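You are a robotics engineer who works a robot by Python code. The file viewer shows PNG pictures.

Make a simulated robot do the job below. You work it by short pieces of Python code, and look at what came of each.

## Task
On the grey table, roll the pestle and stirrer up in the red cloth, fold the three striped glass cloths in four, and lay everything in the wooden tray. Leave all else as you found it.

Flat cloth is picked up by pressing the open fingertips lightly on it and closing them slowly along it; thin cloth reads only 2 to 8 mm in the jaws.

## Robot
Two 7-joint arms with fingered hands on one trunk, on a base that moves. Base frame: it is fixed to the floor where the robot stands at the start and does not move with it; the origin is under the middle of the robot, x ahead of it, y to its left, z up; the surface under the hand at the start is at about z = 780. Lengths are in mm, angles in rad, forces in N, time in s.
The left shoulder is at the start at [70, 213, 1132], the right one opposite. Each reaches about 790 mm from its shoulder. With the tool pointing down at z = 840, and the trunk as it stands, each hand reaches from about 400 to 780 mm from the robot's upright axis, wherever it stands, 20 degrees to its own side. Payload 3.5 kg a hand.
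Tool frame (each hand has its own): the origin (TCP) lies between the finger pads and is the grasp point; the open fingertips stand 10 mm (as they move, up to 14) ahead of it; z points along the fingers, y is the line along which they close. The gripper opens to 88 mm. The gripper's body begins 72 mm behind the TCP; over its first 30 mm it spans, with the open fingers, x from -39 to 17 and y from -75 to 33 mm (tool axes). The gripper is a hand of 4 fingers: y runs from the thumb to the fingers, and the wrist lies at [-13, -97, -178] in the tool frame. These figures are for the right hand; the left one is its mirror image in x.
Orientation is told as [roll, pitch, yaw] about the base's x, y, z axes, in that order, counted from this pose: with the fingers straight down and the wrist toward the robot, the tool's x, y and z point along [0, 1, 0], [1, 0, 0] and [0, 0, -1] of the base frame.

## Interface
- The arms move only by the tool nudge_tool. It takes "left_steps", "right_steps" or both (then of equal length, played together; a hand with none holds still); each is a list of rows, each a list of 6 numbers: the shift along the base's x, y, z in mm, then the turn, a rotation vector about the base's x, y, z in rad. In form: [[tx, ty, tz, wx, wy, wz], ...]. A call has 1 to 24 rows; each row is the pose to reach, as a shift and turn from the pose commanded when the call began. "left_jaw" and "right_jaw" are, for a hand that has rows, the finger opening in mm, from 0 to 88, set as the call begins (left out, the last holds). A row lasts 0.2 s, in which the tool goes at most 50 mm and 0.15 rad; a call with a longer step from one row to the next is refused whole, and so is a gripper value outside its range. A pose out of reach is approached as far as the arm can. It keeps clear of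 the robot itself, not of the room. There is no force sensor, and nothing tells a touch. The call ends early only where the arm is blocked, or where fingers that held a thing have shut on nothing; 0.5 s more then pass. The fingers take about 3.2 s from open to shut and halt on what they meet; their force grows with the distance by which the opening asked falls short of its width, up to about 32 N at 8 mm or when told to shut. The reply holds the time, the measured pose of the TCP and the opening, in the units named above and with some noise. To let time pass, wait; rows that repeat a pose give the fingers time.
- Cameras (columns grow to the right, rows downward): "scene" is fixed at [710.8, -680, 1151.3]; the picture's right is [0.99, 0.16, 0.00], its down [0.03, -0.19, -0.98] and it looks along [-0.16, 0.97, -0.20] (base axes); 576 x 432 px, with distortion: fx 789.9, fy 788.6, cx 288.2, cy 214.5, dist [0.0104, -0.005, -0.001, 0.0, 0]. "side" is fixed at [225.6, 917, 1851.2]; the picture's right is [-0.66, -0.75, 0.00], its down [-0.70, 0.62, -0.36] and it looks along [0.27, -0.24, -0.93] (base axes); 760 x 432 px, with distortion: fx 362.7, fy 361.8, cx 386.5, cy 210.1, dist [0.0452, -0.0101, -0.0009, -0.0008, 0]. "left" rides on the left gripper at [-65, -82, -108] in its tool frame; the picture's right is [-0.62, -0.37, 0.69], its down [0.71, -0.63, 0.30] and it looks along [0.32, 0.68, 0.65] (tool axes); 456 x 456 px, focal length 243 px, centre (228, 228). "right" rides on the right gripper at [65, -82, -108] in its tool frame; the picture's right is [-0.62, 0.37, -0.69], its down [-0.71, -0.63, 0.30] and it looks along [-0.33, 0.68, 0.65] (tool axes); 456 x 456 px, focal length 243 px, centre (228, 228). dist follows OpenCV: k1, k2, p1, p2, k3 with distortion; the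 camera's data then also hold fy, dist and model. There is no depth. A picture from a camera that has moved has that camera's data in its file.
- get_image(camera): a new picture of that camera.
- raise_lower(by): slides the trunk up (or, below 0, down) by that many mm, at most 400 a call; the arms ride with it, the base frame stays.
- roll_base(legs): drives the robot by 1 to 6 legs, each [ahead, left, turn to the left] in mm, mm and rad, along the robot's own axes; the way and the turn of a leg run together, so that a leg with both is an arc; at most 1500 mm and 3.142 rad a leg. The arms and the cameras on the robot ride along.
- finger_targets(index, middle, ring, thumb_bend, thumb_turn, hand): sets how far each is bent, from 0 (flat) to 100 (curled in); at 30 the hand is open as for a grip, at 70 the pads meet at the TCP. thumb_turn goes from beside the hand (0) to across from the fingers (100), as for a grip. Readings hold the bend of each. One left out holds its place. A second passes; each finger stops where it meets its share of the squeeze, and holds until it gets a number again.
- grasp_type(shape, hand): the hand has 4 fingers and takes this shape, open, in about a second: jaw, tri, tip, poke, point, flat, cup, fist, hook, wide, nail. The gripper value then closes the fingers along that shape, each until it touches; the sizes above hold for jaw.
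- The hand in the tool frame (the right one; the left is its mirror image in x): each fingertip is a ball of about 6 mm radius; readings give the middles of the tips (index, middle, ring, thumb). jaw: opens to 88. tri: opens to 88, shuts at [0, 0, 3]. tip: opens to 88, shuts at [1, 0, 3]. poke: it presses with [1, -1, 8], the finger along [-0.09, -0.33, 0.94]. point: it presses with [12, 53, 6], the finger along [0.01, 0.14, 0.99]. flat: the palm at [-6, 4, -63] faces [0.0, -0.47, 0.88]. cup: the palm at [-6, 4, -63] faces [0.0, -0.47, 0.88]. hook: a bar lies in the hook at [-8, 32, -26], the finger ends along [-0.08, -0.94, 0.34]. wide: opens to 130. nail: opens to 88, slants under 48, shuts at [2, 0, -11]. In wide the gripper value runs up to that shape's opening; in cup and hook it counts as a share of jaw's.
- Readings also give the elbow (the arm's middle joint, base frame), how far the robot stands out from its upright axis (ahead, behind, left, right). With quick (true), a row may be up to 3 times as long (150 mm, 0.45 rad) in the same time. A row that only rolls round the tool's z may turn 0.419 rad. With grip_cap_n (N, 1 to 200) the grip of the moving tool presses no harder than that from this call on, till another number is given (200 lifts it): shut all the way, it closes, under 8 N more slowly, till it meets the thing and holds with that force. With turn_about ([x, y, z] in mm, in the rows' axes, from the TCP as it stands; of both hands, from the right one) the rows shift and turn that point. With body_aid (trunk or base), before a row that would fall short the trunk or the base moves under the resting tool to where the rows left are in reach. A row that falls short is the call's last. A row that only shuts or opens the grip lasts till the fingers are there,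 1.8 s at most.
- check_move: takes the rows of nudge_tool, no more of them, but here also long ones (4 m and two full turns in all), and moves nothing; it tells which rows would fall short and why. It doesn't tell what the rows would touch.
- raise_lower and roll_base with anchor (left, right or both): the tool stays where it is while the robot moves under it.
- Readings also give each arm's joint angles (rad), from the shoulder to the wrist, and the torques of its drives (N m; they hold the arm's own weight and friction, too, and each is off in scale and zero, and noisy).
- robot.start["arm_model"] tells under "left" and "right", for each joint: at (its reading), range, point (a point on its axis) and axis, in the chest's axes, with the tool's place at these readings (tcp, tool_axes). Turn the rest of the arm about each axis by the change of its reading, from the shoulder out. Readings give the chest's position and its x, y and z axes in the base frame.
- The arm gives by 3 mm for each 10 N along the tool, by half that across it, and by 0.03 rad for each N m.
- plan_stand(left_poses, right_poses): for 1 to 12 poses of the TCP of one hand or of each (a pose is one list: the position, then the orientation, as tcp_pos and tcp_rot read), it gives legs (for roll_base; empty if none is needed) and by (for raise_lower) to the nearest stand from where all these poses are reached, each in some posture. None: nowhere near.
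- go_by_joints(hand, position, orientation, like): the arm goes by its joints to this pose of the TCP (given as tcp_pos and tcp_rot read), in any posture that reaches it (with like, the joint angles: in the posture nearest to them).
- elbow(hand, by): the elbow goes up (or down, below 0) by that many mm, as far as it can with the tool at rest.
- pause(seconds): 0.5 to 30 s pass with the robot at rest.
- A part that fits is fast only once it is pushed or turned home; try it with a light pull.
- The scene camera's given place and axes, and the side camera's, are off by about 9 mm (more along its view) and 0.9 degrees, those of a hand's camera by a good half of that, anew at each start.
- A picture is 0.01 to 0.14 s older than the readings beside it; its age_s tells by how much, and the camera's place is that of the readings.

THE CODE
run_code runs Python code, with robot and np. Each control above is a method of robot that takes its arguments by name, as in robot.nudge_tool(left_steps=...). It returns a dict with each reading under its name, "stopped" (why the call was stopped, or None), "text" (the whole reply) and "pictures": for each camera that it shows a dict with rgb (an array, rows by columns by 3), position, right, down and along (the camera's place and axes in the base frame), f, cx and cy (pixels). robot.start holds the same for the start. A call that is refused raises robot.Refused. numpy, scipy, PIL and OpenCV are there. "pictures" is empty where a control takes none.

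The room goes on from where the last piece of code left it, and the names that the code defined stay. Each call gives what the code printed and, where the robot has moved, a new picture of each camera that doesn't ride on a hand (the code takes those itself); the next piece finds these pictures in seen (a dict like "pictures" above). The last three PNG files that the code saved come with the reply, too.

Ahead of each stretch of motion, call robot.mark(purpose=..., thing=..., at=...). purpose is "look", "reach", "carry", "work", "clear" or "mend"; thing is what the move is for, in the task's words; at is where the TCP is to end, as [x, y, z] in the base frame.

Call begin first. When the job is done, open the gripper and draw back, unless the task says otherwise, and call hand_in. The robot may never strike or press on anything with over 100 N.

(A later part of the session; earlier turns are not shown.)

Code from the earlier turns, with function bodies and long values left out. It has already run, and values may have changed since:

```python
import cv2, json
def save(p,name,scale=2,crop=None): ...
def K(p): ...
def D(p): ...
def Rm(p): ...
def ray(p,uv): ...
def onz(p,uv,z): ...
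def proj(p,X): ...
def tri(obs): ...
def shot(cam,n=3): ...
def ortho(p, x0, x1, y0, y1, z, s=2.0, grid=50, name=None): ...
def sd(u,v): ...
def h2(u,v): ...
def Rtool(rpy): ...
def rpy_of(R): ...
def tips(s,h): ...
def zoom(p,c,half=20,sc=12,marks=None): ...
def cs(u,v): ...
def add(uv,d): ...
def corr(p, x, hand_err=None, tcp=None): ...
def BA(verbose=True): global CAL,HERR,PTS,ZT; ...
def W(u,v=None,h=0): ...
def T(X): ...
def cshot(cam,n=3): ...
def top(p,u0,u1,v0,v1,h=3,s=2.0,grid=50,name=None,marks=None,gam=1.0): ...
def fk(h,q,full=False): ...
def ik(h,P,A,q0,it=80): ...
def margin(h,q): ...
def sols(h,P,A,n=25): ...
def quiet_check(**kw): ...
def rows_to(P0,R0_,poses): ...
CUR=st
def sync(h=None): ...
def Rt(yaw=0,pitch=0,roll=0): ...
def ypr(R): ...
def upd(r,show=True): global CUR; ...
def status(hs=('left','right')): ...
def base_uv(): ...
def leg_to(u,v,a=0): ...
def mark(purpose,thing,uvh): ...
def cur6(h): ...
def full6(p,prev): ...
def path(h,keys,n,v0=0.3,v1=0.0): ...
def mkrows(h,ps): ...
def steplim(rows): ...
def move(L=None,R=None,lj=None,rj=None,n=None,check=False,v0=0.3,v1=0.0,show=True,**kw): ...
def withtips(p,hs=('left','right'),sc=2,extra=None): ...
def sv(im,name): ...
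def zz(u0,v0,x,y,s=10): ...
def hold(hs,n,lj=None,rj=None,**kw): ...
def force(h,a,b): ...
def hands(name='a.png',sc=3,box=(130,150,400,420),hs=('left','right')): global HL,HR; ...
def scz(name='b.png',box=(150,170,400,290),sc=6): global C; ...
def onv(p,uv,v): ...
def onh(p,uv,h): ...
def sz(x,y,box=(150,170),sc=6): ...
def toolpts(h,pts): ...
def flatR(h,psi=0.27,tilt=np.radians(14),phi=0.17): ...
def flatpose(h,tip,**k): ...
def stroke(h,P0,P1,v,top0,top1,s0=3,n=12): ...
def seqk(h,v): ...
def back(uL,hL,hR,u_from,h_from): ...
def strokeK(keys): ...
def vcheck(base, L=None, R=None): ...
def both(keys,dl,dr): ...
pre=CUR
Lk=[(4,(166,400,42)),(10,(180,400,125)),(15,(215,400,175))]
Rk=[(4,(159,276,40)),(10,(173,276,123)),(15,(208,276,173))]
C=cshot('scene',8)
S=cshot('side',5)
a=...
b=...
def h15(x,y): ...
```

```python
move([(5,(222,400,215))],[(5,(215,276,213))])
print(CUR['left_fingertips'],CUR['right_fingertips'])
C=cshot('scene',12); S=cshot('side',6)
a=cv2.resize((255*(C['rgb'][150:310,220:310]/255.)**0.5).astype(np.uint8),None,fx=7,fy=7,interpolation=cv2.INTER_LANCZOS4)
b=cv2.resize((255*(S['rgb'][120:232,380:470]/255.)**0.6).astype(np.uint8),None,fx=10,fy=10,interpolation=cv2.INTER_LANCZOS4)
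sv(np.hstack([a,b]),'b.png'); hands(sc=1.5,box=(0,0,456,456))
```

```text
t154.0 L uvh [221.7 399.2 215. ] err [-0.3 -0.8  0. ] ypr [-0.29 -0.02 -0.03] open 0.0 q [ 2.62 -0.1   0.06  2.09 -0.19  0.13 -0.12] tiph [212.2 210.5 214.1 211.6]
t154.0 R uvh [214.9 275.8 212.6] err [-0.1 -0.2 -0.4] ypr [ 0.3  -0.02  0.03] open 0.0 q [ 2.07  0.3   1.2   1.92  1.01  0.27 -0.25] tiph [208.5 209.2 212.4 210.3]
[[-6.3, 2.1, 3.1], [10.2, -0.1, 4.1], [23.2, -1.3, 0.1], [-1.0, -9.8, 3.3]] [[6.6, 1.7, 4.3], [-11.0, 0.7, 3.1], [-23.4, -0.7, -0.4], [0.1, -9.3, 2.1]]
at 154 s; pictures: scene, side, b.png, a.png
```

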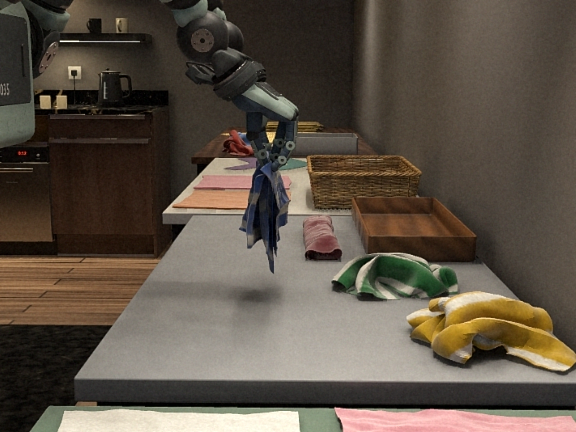

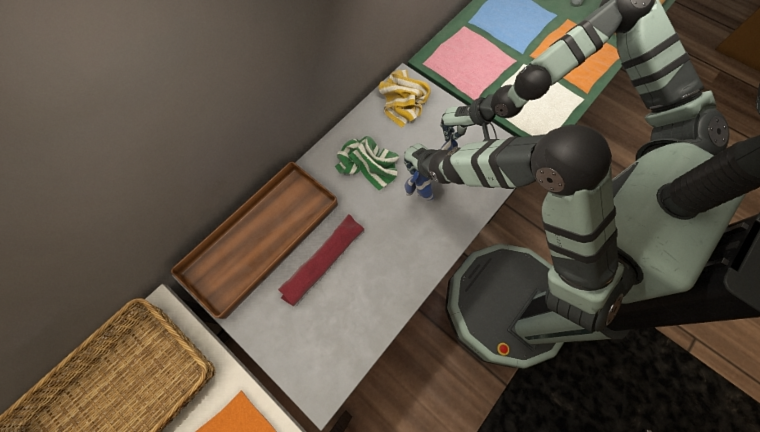

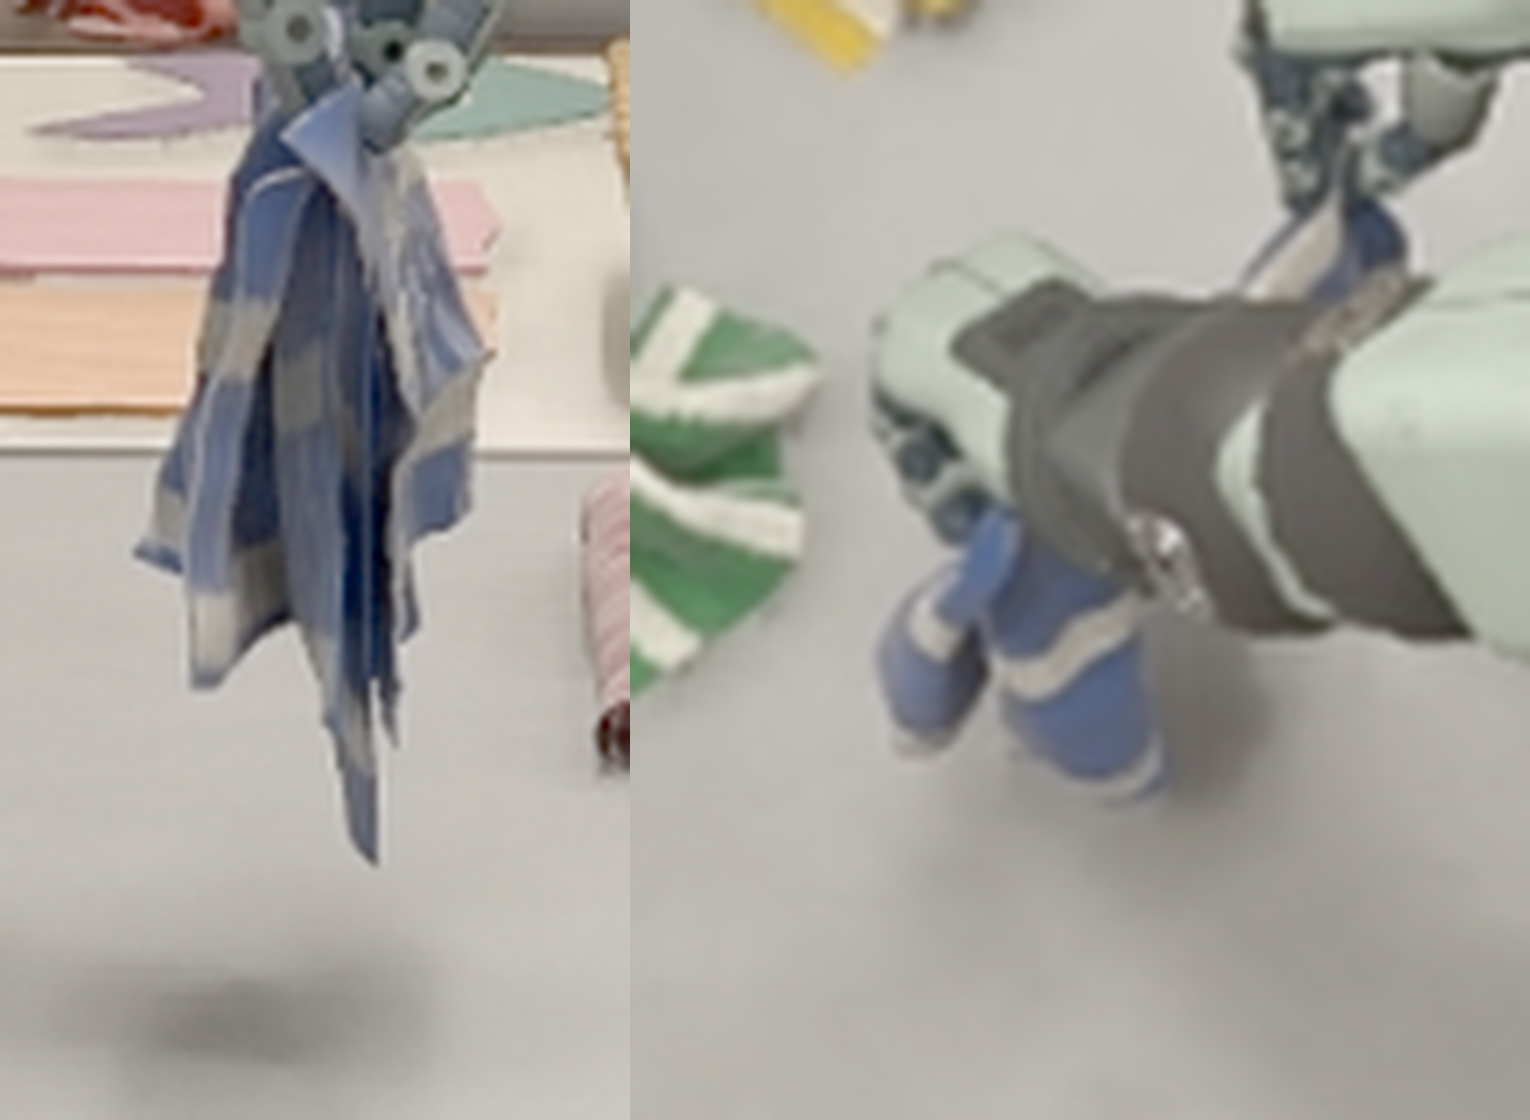

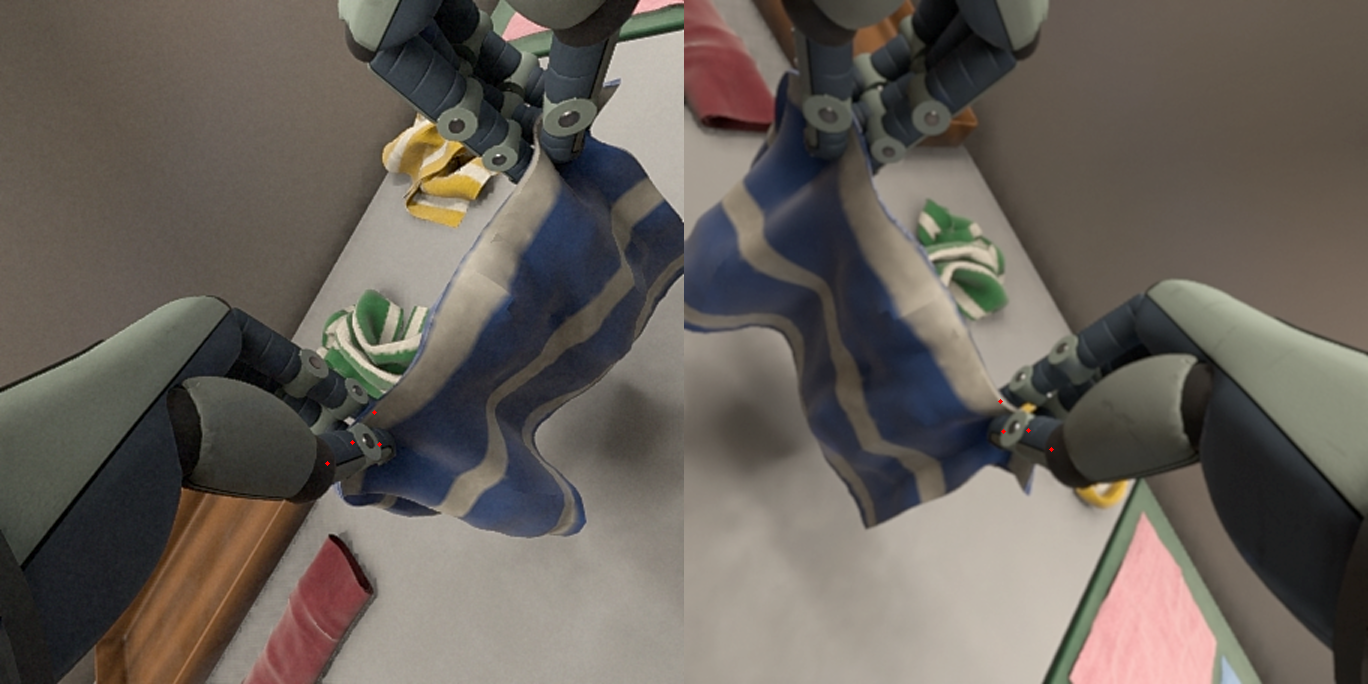

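```python
mark('work','blue striped glass cloth',(110,974,22))
upd(robot.roll_base(legs=[leg_to(-305,858)]),False); sync(); status(); print(base_uv())
dl=cur6('left')-cur6('right'); print(dl)
C=cshot('scene',4); S=cshot('side',4)
top(S,-20,400,700,1060,100,2.5,name='a.png',gam=.7);
```

```text
t158.4 L uvh [200.5 985.7 215.6] err [0. 0. 0.] ypr [-0.29 -0.01 -0.04] open 0.0 q [ 2.62 -0.1   0.06  2.09 -0.19  0.13 -0.12] tiph [212.8 211.1 214.7 212.2]
t158.4 R uvh [193.8 862.  212.8] err [0. 0. 0.] ypr [ 0.3  -0.02  0.03] open 0.0 q [ 2.07  0.3   1.2   1.92  1.01  0.27 -0.26] tiph [208.7 209.4 212.6 210.5]
(array([-305.6,  868.2]), 0.003, 1192.3)
[  6.73753231 123.72900088   2.8         -0.594        0.002       -0.061     ]
at 159 s; pictures: scene, side, a.png
```

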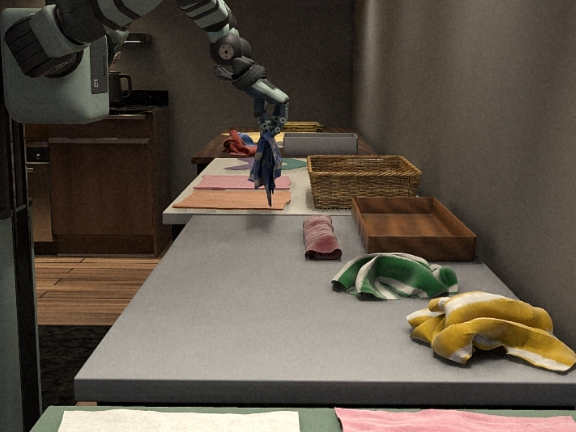

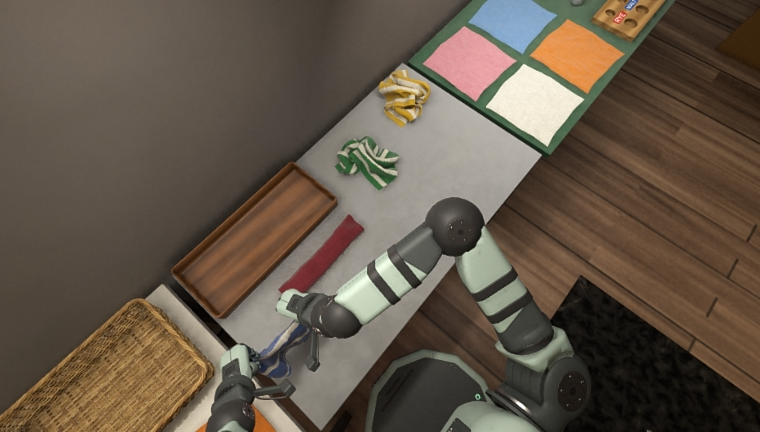

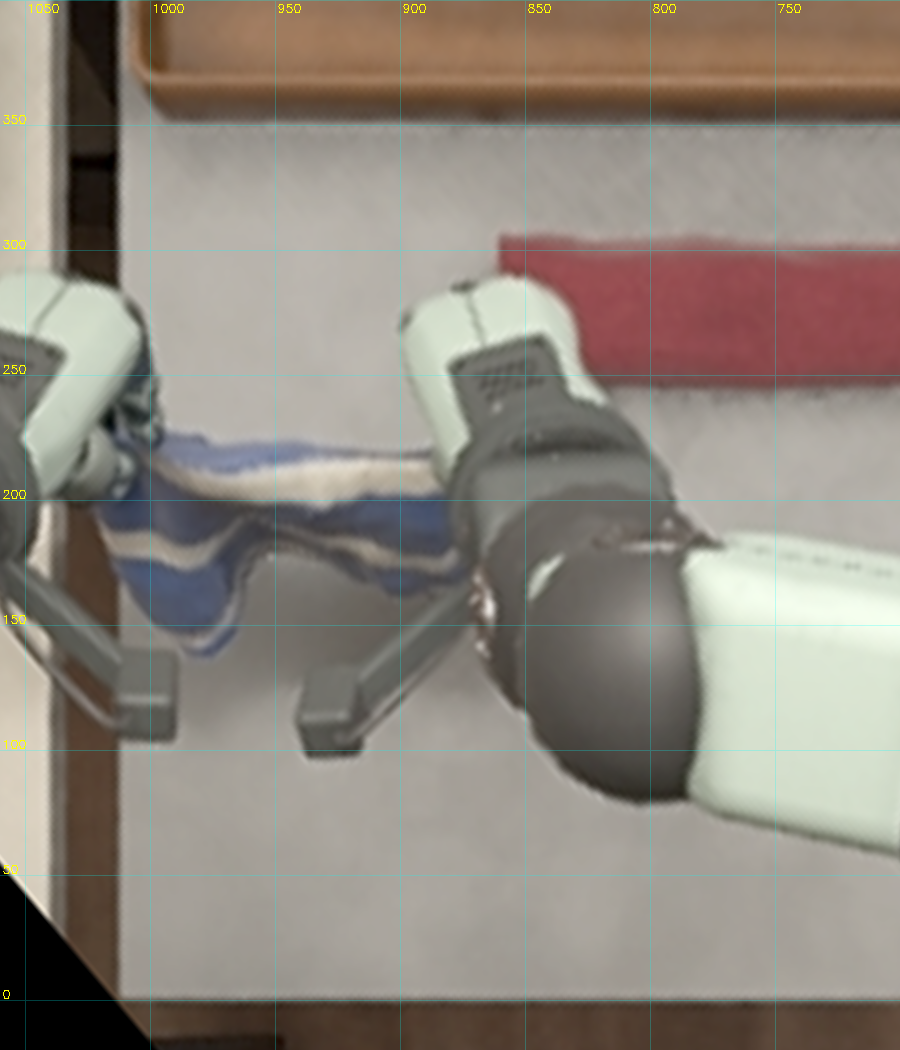

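```python
Lk=[(9,(236,950,235,-.29,-.02,0.2))]
Rk=[(9,(229,850,160,.3,-.02,0.3))]
move(Lk,Rk,check=True)
move(Lk,Rk)
print(CUR['left_fingertips'],CUR['right_fingertips'])
C=cshot('scene',8); S=cshot('side',4)
a=cv2.resize((255*(C['rgb'][110:250,240:320]/255.)**0.55).astype(np.uint8),None,fx=6,fy=6,interpolation=cv2.INTER_LANCZOS4)
sv(np.hstack([a,top(S,60,340,780,1060,100,3,gam=.7)]),'b.png'); hands(sc=1.5,box=(0,0,456,456))
```

```text
[(np.float64(8.5), np.float64(0.037)), (np.float64(10.2), np.float64(0.043))] every row is in reach
t161.2 L uvh [236.  948.  234.1] err [ 0.  -2.  -0.9] ypr [-0.29 -0.02  0.2 ] open 0.0 q [ 2.61 -0.21  0.3   1.92  0.19  0.   -0.05] tiph [229.8 232.1 238.7 230.5]
t161.2 R uvh [229.1 849.8 160.1] err [ 0.1 -0.2  0.1] ypr [ 0.3  -0.02  0.3 ] open 0.0 q [ 1.84  0.5   1.15  1.81  0.65  0.26 -0.52] tiph [158.7 153.9 153.5 156.9]
[[-6.3, 2.1, 3.1], [10.2, -0.1, 4.1], [23.2, -1.3, 0.1], [-1.0, -9.8, 3.3]] [[5.5, 2.4, 3.2], [-11.0, 0.7, 3.1], [-23.4, -0.7, -0.4], [-0.6, -8.1, 3.0]]
at 162 s; pictures: scene, side, b.png, a.png
```

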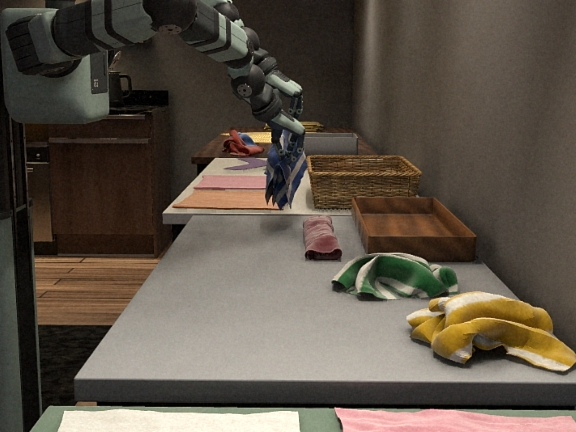

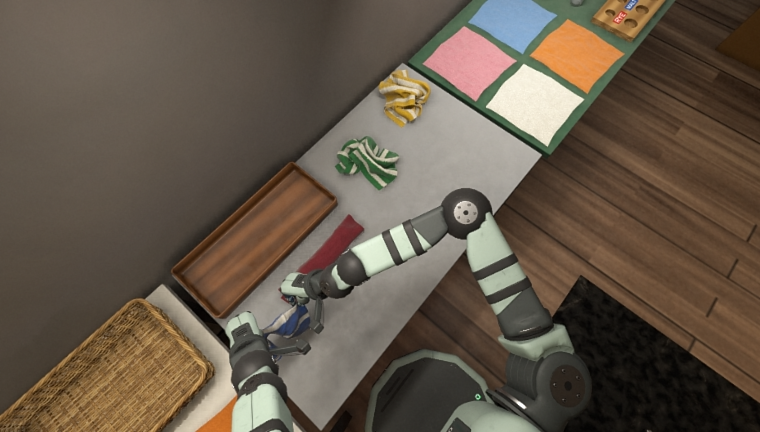

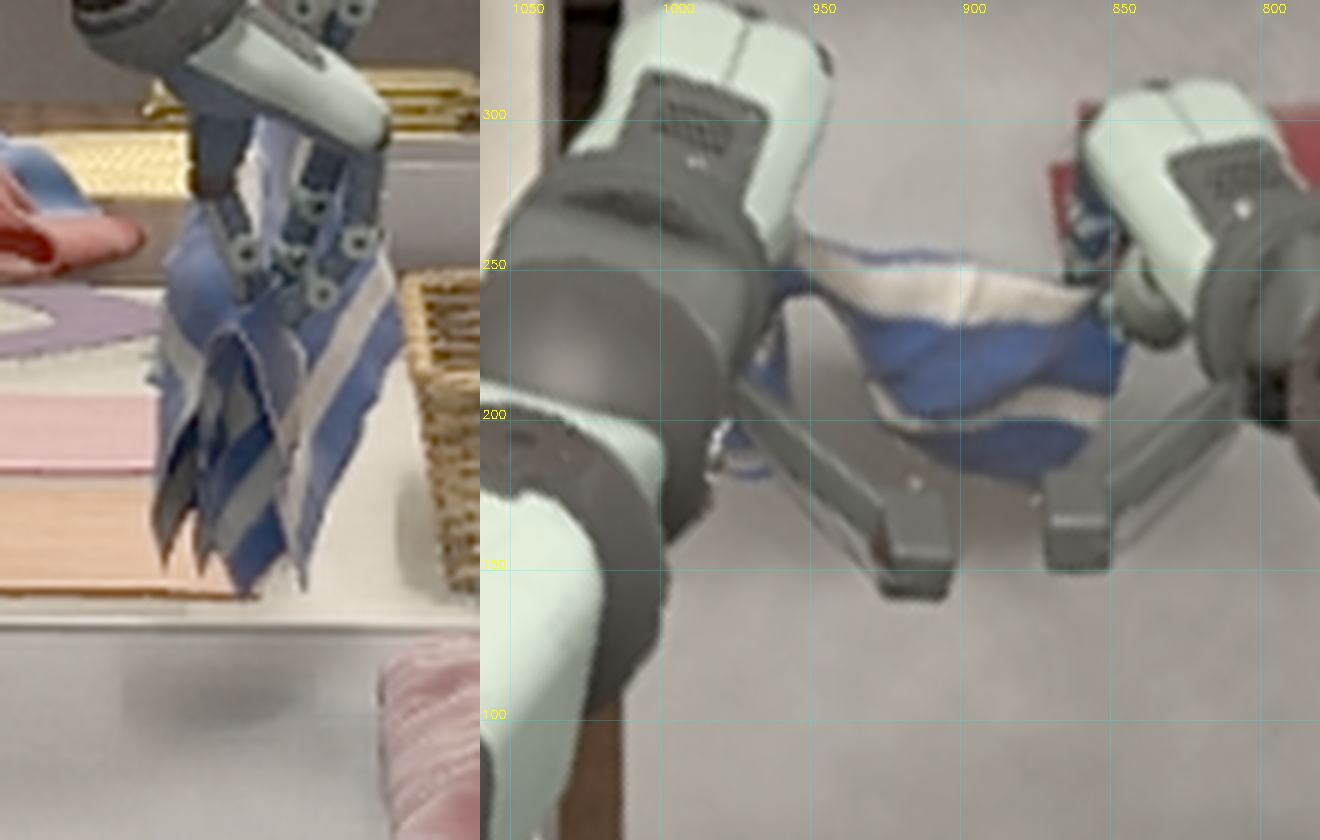

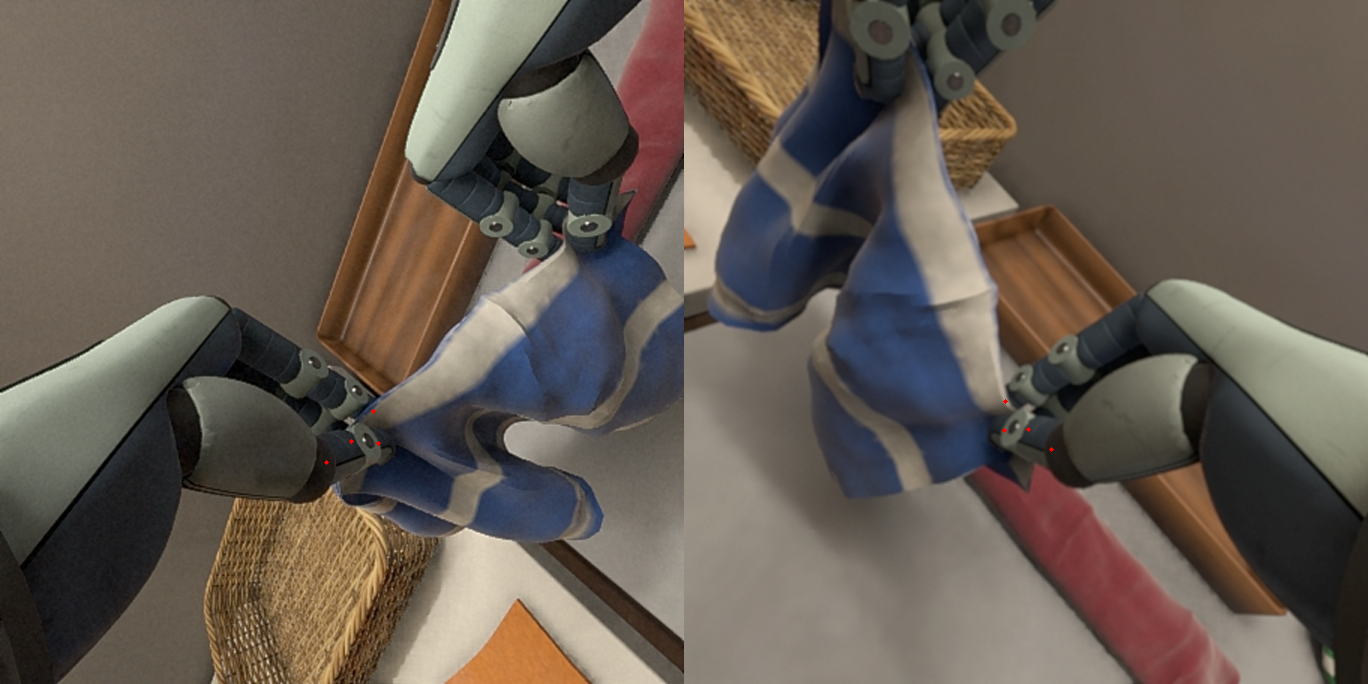

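```python
def layk(keys,xr=36,xl=159.5,y=130):
    L=[];R=[]
    for t,al,be,f,c,pt in keys:
        al=np.radians(al);be=np.radians(be)
        for out,x,d,yaw in((L,xl,(3.5,0,1.5),-.29),(R,xr,(-3.5,0,-1.5),.3)):
            X=x*np.cos(be)-y*np.sin(be); Y=x*np.sin(be)+y*np.cos(be); Y-= (1-f)*160
            out.append((t,(c[0]-Y*np.cos(al)+d[0],c[1]+X,c[2]+Y*np.sin(al)+d[2],yaw,pt,be*0.38+(-.03 if out is L else .03))))
    return L,R
Lk,Rk=layk([(5,90,37,1,(240,800,18),-.02),(9,75,33,.97,(240,795,3),-.06),(14,55,20,.95,(236,801,3),-.14),(19,32,8,.97,(229,812,3),-.22),(24,8,0,1,(218,826,3),-.3)])
print(np.round([p for t,p in Lk],2),np.round([p for t,p in Rk],2))
move(Lk,Rk,check=True)
```

```text
[[243.5  849.15 219.31  -0.29  -0.02   0.22]
 [194.04 857.96 189.09  -0.29  -0.06   0.19]
 [142.73 906.42 142.7   -0.29  -0.14   0.1 ]
 [108.57 951.86  81.94  -0.29  -0.22   0.02]
 [ 92.77 985.5   22.59  -0.29  -0.3   -0.03]] [[236.5  750.51 141.99   0.3   -0.02   0.28]
 [204.45 754.39 121.11   0.3   -0.06   0.25]
 [159.96 790.37 105.1    0.3   -0.14   0.16]
 [116.15 829.56  69.83   0.3   -0.22   0.08]
 [ 85.77 862.    19.59   0.3   -0.3    0.03]]
[(np.float64(28.7), np.float64(0.026)), (np.float64(28.4), np.float64(0.026))] every row is in reach
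at 162 s; pictures: scene, side
```

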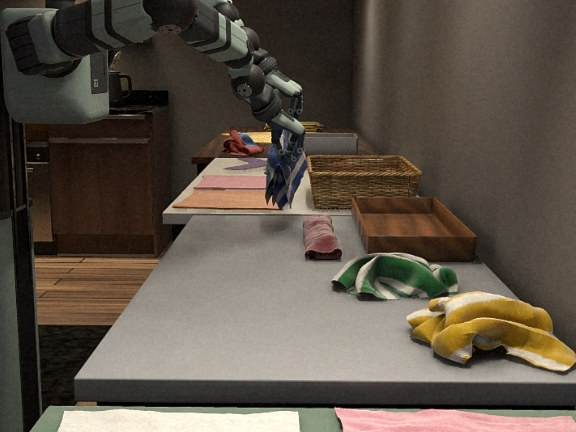

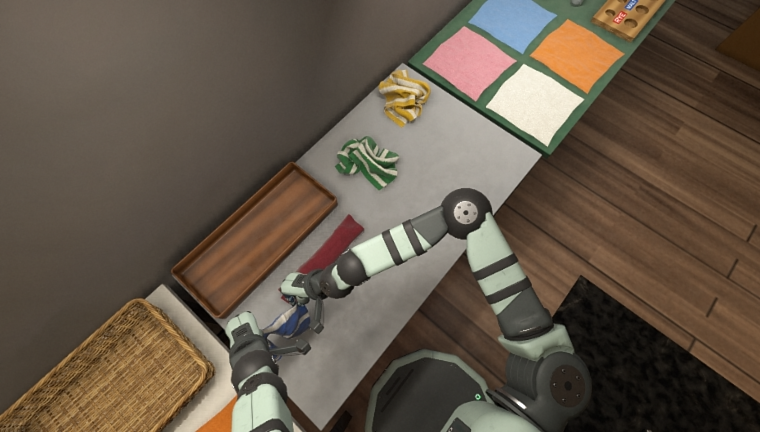

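```python
move([(7,Lk[0][1])],[(7,Rk[0][1])],show=False)
move([(t-4,p) for t,p in Lk[1:]],[(t-4,p) for t,p in Rk[1:]])
print(CUR['left_fingertips'],CUR['right_fingertips'])
hands(sc=1.5,box=(0,0,456,456)); S=cshot('side',4);C=cshot('scene',6)
a=cv2.resize((255*(C['rgb'][185:255,200:320]/255.)**0.6).astype(np.uint8),None,fx=8,fy=8,interpolation=cv2.INTER_LANCZOS4)
sv(np.hstack([a,top(S,20,300,780,1060,10,2,gam=.7)]),'b.png')
```

```text
t169.8 L uvh [ 93.7 984.4  23.1] err [ 1.  -1.1  0.5] ypr [-0.29 -0.3  -0.03] open 0.0 q [ 1.59  0.18 -0.02  2.22 -1.46  1.16 -1.72] tiph [20.9 18.9 22.  17.1]
t169.8 R uvh [ 85.4 860.8  19.9] err [-0.4 -1.2  0.3] ypr [ 0.3  -0.3   0.03] open 0.0 q [ 1.47  0.25  0.86  2.14  0.46  1.39 -0.53] tiph [16.6 16.6 19.4 16.2]
[[-6.3, 2.1, 3.1], [10.2, -0.1, 4.1], [23.2, -1.3, 0.1], [-1.0, -9.8, 3.3]] [[6.8, 2.6, 4.5], [-11.7, -0.2, 3.0], [-23.4, -0.7, -0.4], [-0.7, -7.2, 1.6]]
at 170 s; pictures: scene, side, a.png, b.png
```

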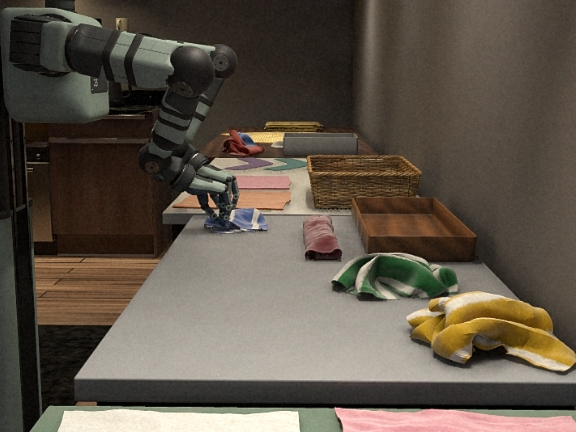

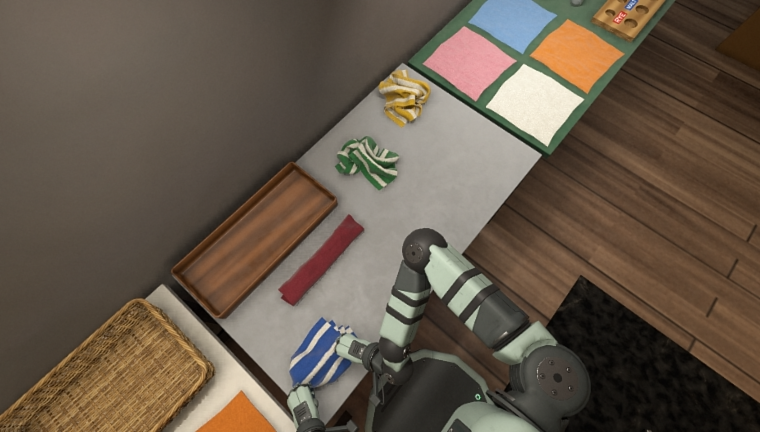

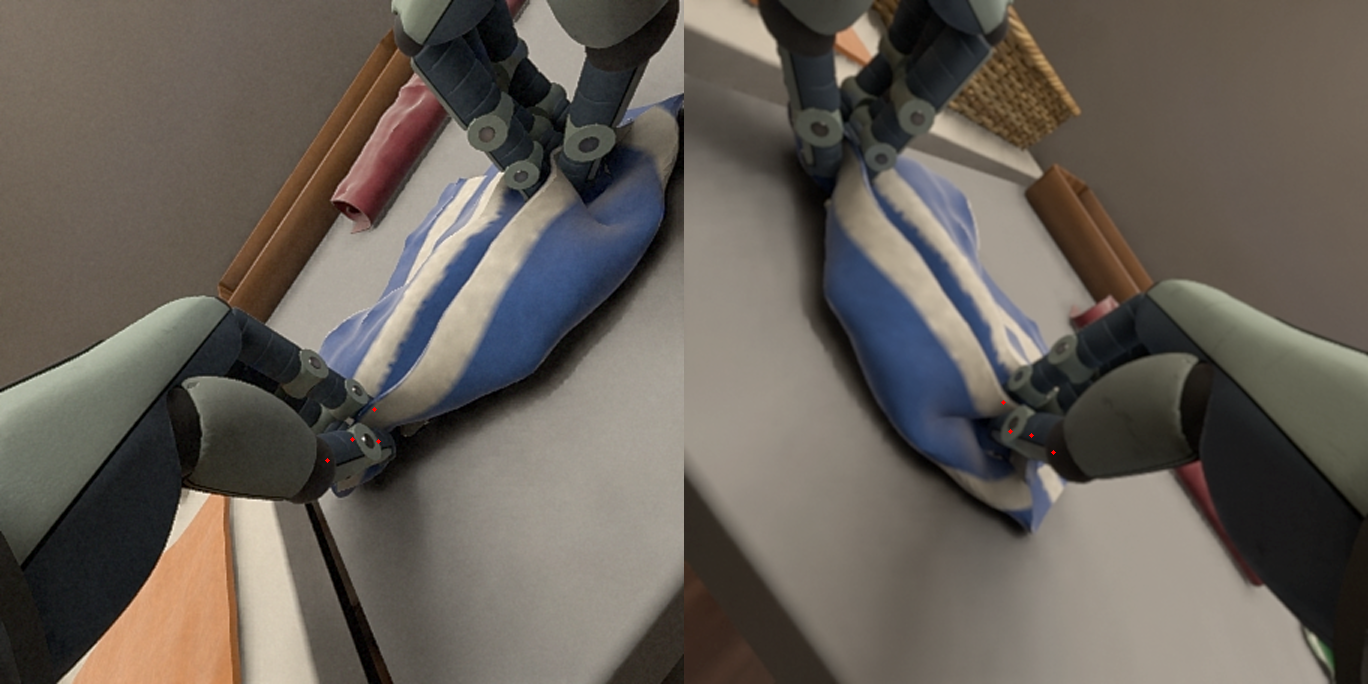

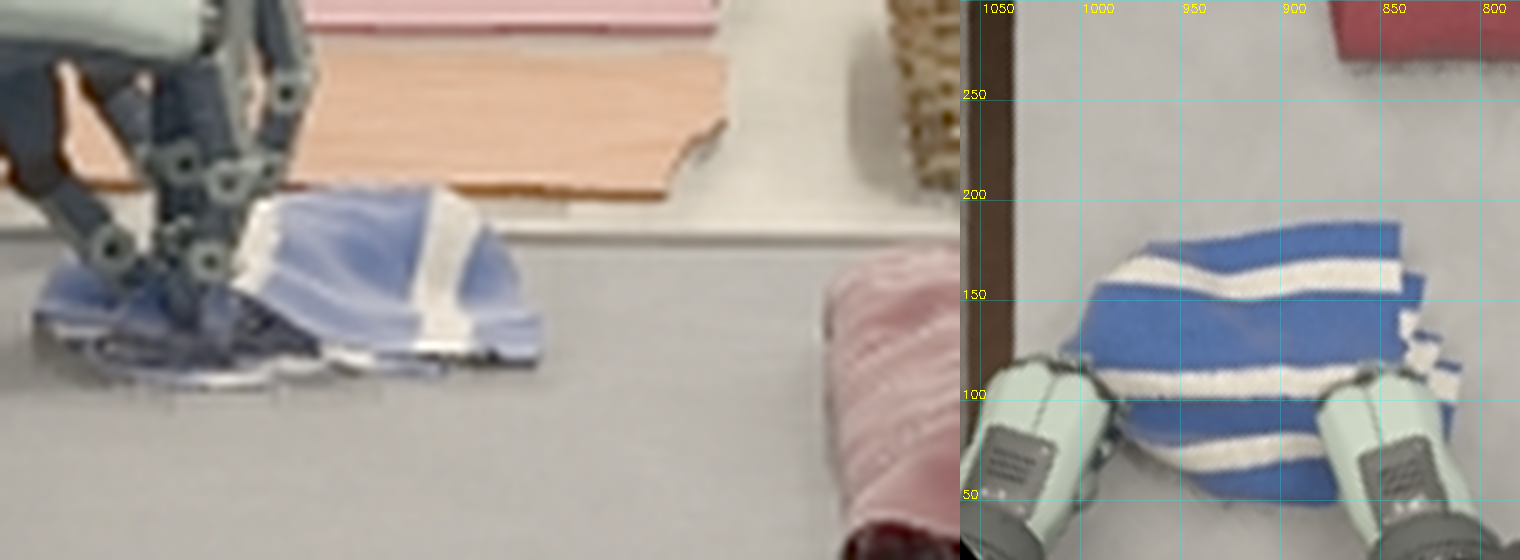

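```python
mark('mend','blue striped glass cloth',(15,985,40))
move([(4,(90,985.5,48))],[(4,(83,862,45))],show=False)
upd(robot.roll_base(legs=[[-80,0,0]]),False); sync(); status(); print(base_uv())
hands(sc=1.5,box=(0,0,456,456)); S=cshot('side',4);C=cshot('scene',6)
a=cv2.resize((255*(C['rgb'][185:255,160:280]/255.)**0.6).astype(np.uint8),None,fx=8,fy=8,interpolation=cv2.INTER_LANCZOS4)
sv(np.hstack([a,top(S,-60,220,780,1060,10,2,gam=.7)]),'b.png')
```

```text
t173.9 L uvh [ 10.9 985.7  48.5] err [0. 0. 0.] ypr [-0.28 -0.27 -0.06] open 0.0 q [ 1.55  0.44  0.18  2.39 -1.49  1.09 -2.09] tiph [46.4 43.9 46.7 42.8]
t173.9 R uvh [  4.  861.7  45.9] err [0. 0. 0.] ypr [ 0.3  -0.3   0.03] open 0.0 q [ 1.3   0.42  1.1   2.27  0.51  1.5  -0.78] tiph [42.5 42.7 45.5 42.2]
(array([-385.2,  864.2]), 0.006, 1194.0)
at 174 s; pictures: scene, side, a.png, b.png
```

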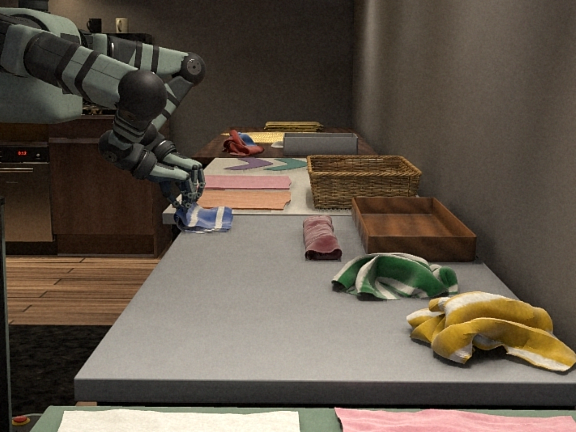

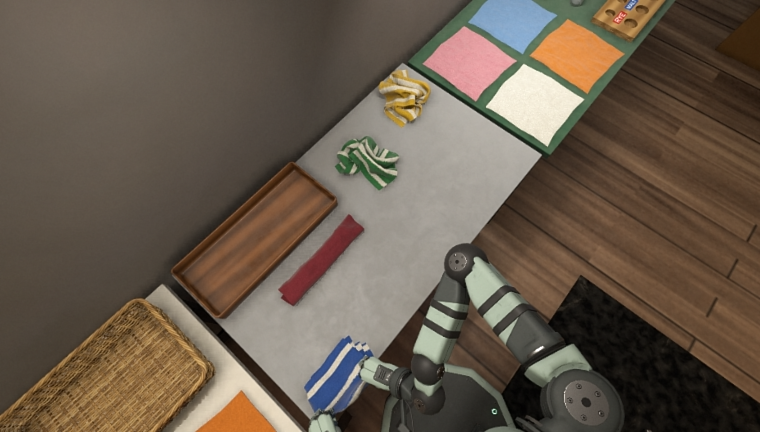

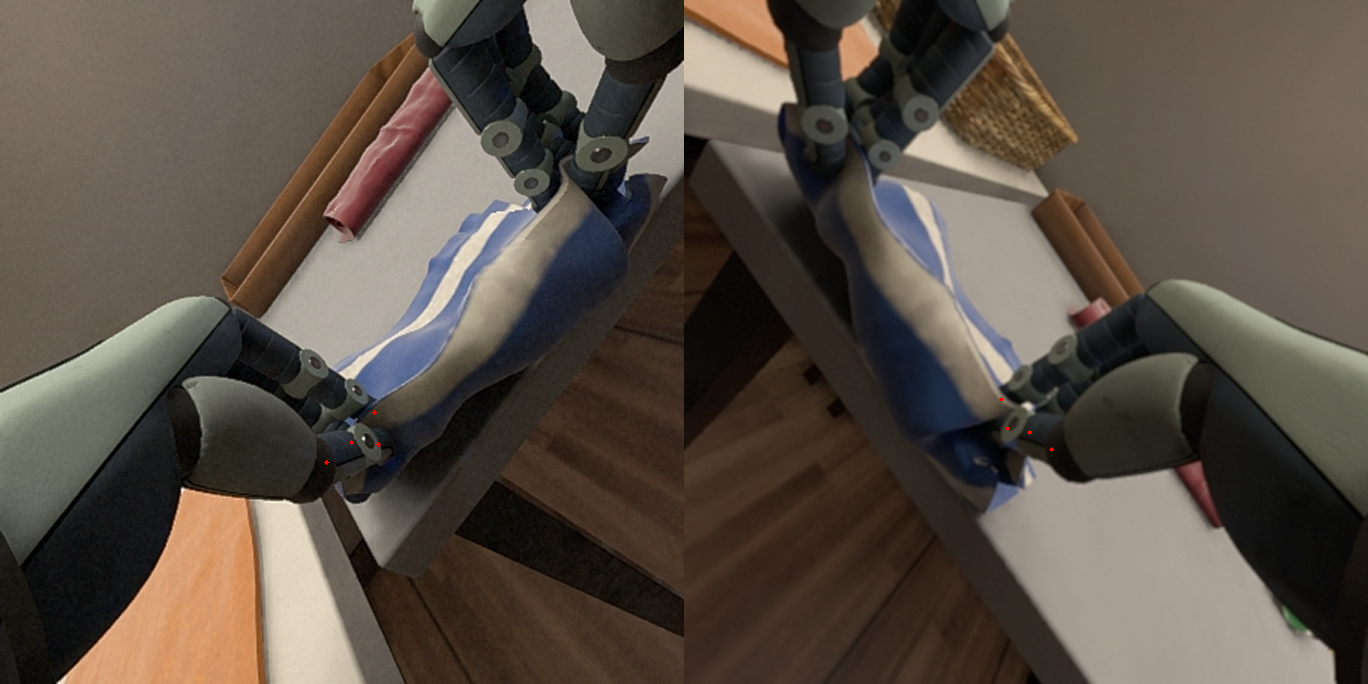

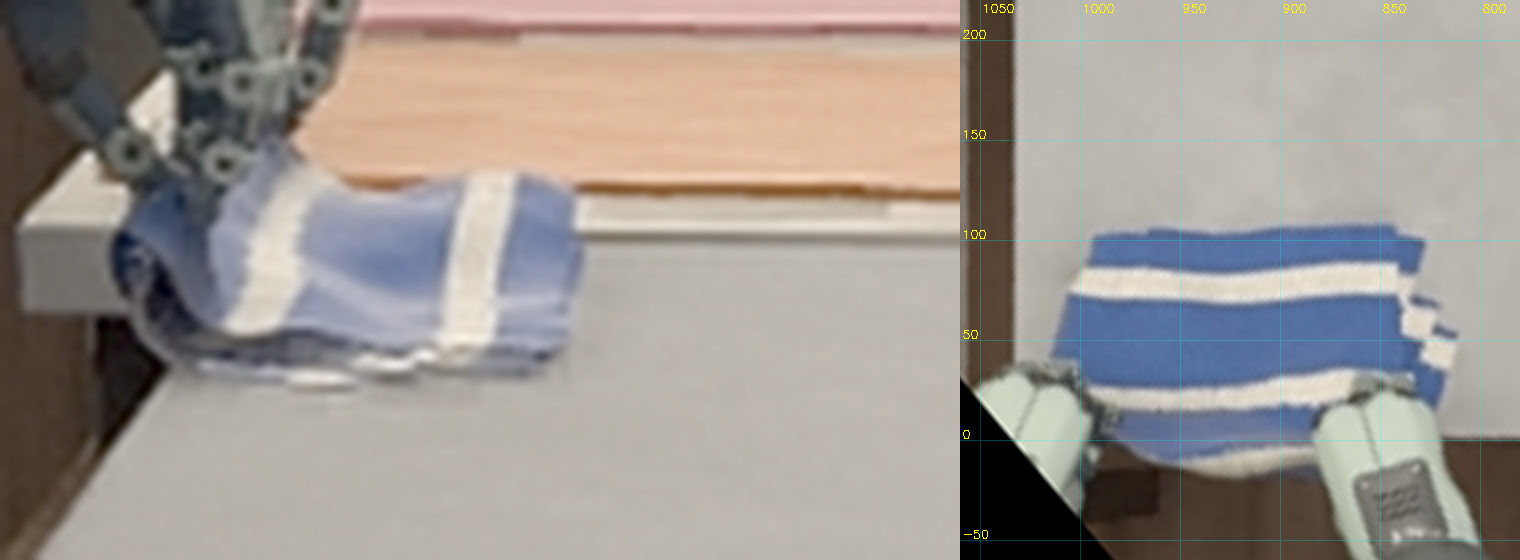

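```python
upd(robot.roll_base(legs=[[-95,0,0]]),False); sync(); status(); print(base_uv())
Lk=[(8,(-45,975,62,-.29,0.05,0.05))]; Rk=[(8,(-52,856,28,.3,0.05,0.12))]
move(Lk,Rk,check=True)
print(vcheck((base_uv()[0][0],base_uv()[0][1],0),[Lk[0][1],(60,975,22,-.29,.4),(175,975,20,-.29,.4)],[Rk[0][1],(25,856,20,.3,.4),(150,856,18,.3,.4)]))
hands(sc=1.5,box=(0,0,456,456))
```

```text
t176.1 L uvh [-86.1 984.2  48.8] err [0. 0. 0.] ypr [-0.28 -0.27 -0.06] open 0.0 q [ 1.52  0.48  0.22  2.39 -1.48  1.08 -2.12] tiph [46.8 44.2 46.9 43. ]
t176.1 R uvh [-93.1 859.7  46.7] err [0. 0. 0.] ypr [ 0.3  -0.3   0.03] open 0.0 q [ 1.3   0.42  1.11  2.28  0.51  1.5  -0.78] tiph [43.4 43.2 46.2 43. ]
(array([-482.1,  862.8]), 0.002, 1194.0)
[(np.float64(7.8), np.float64(0.061)), (np.float64(8.0), np.float64(0.064))] every row is in reach
left hand would fall short: row 3 (row 3: the arm is stretched; short by 4.0 mm and 0.0 rad; the last pose is in reach with the trunk moved by -50.0 mm; with body_aid the robot looks for a place from which the rows are in reach) | right hand would fall short: row 3 (row 3: the arm is stretched; short by 9.0 mm and 0.0 rad; the last pose is in reach with the trunk moved by -50.0 mm; with body_aid the robot looks for a place from which the rows are in reach)
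at 180 s; pictures: scene, side, a.png
```

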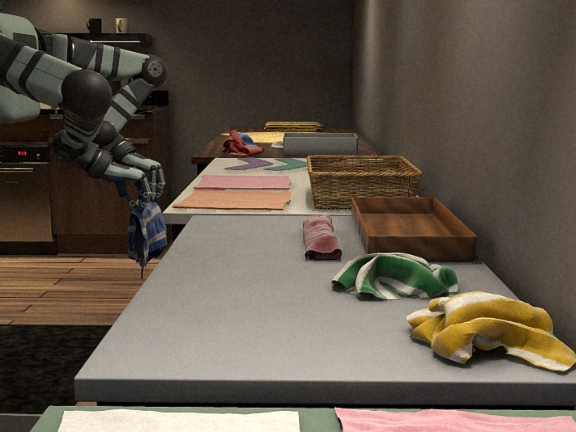

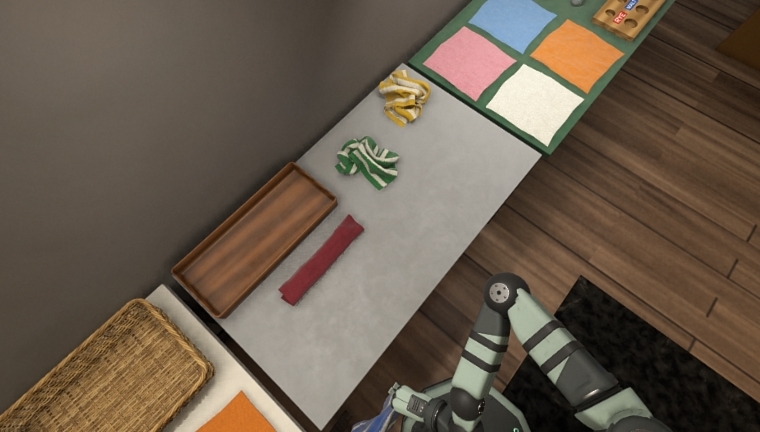

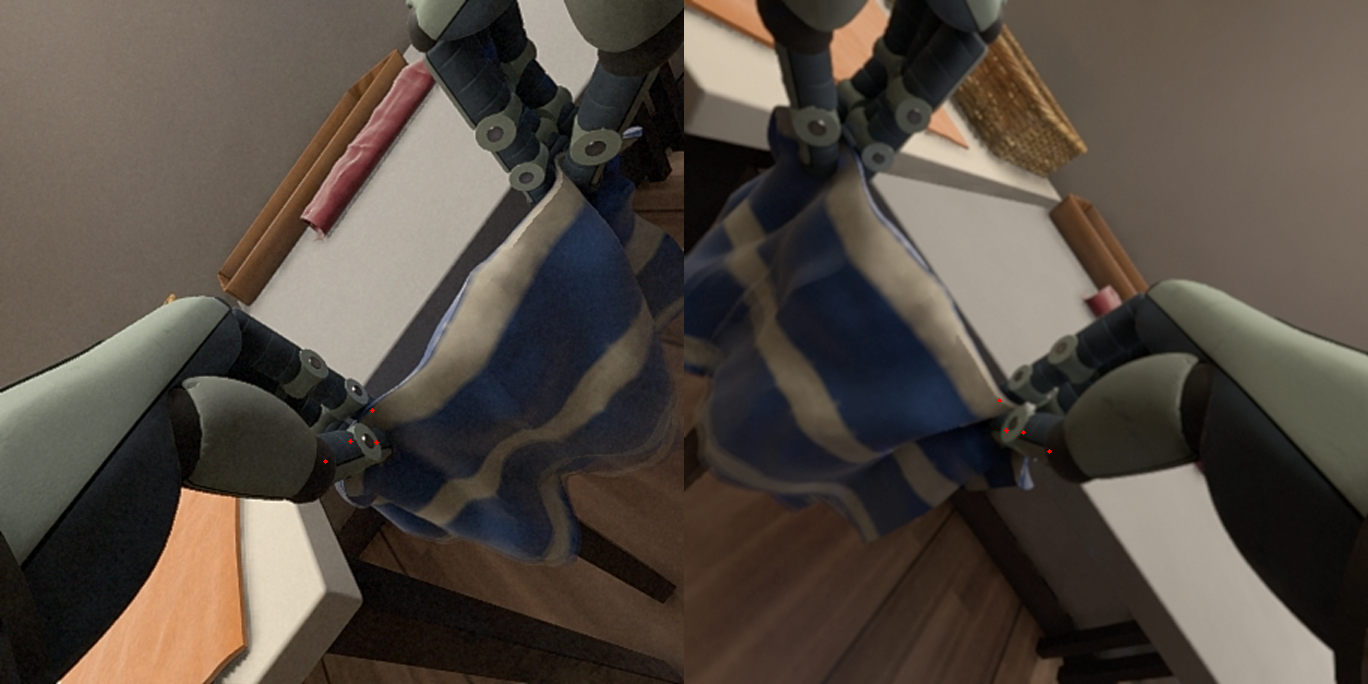

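```python
Lk=[(7,(-45,972,62,-.29,0.05,0.05)),(13,(12,972,48,-.29,.3,0.0)),(21,(85,972,25,-.29,.5,-.03))]
Rk=[(7,(-52,853,28,.3,0.05,0.12)),(13,(0,852,20,.3,.3,0.08)),(21,(48,852,20,.3,.5,.03))]
move(Lk,Rk,check=True)
move(Lk,Rk)
def look2(box=(185,285,140,280),tv=(-60,220,780,1060),sc=6,h=10):
    global S,C
    hands(sc=1.5,box=(0,0,456,456)); S=cshot('side',4);C=cshot('scene',6)
    a=cv2.resize((255*(C['rgb'][box[0]:box[1],box[2]:box[3]]/255.)**0.65).astype(np.uint8),None,fx=sc,fy=sc,interpolation=cv2.INTER_LANCZOS4)
    b=top(S,*tv,h,a.shape[0]/(tv[1]-tv[0]),gam=.7); n=min(a.shape[0],b.shape[0])
    sv(np.hstack([a[:n],b[:n]]),'b.png')
look2()
```

```text
[(np.float64(12.7), np.float64(0.061)), (np.float64(9.5), np.float64(0.064))] every row is in reach
t186.0 L uvh [ 86.2 971.4  26.1] err [ 1.2 -0.6  1.1] ypr [-0.28  0.47 -0.02] open 0.0 q [ 1.67  0.2   0.95  1.16  0.89 -0.2  -0.79] tiph [22.5 22.3 26.2 27.6]
t186.0 R uvh [ 50.  852.2  21.3] err [2.  0.2 1.3] ypr [0.29 0.5  0.03] open 0.0 q [ 1.35  0.07  1.63  0.97  1.33  0.28 -1.  ] tiph [16.3 19.  21.4 22.6]
at 187 s; pictures: scene, side, a.png, b.png
```

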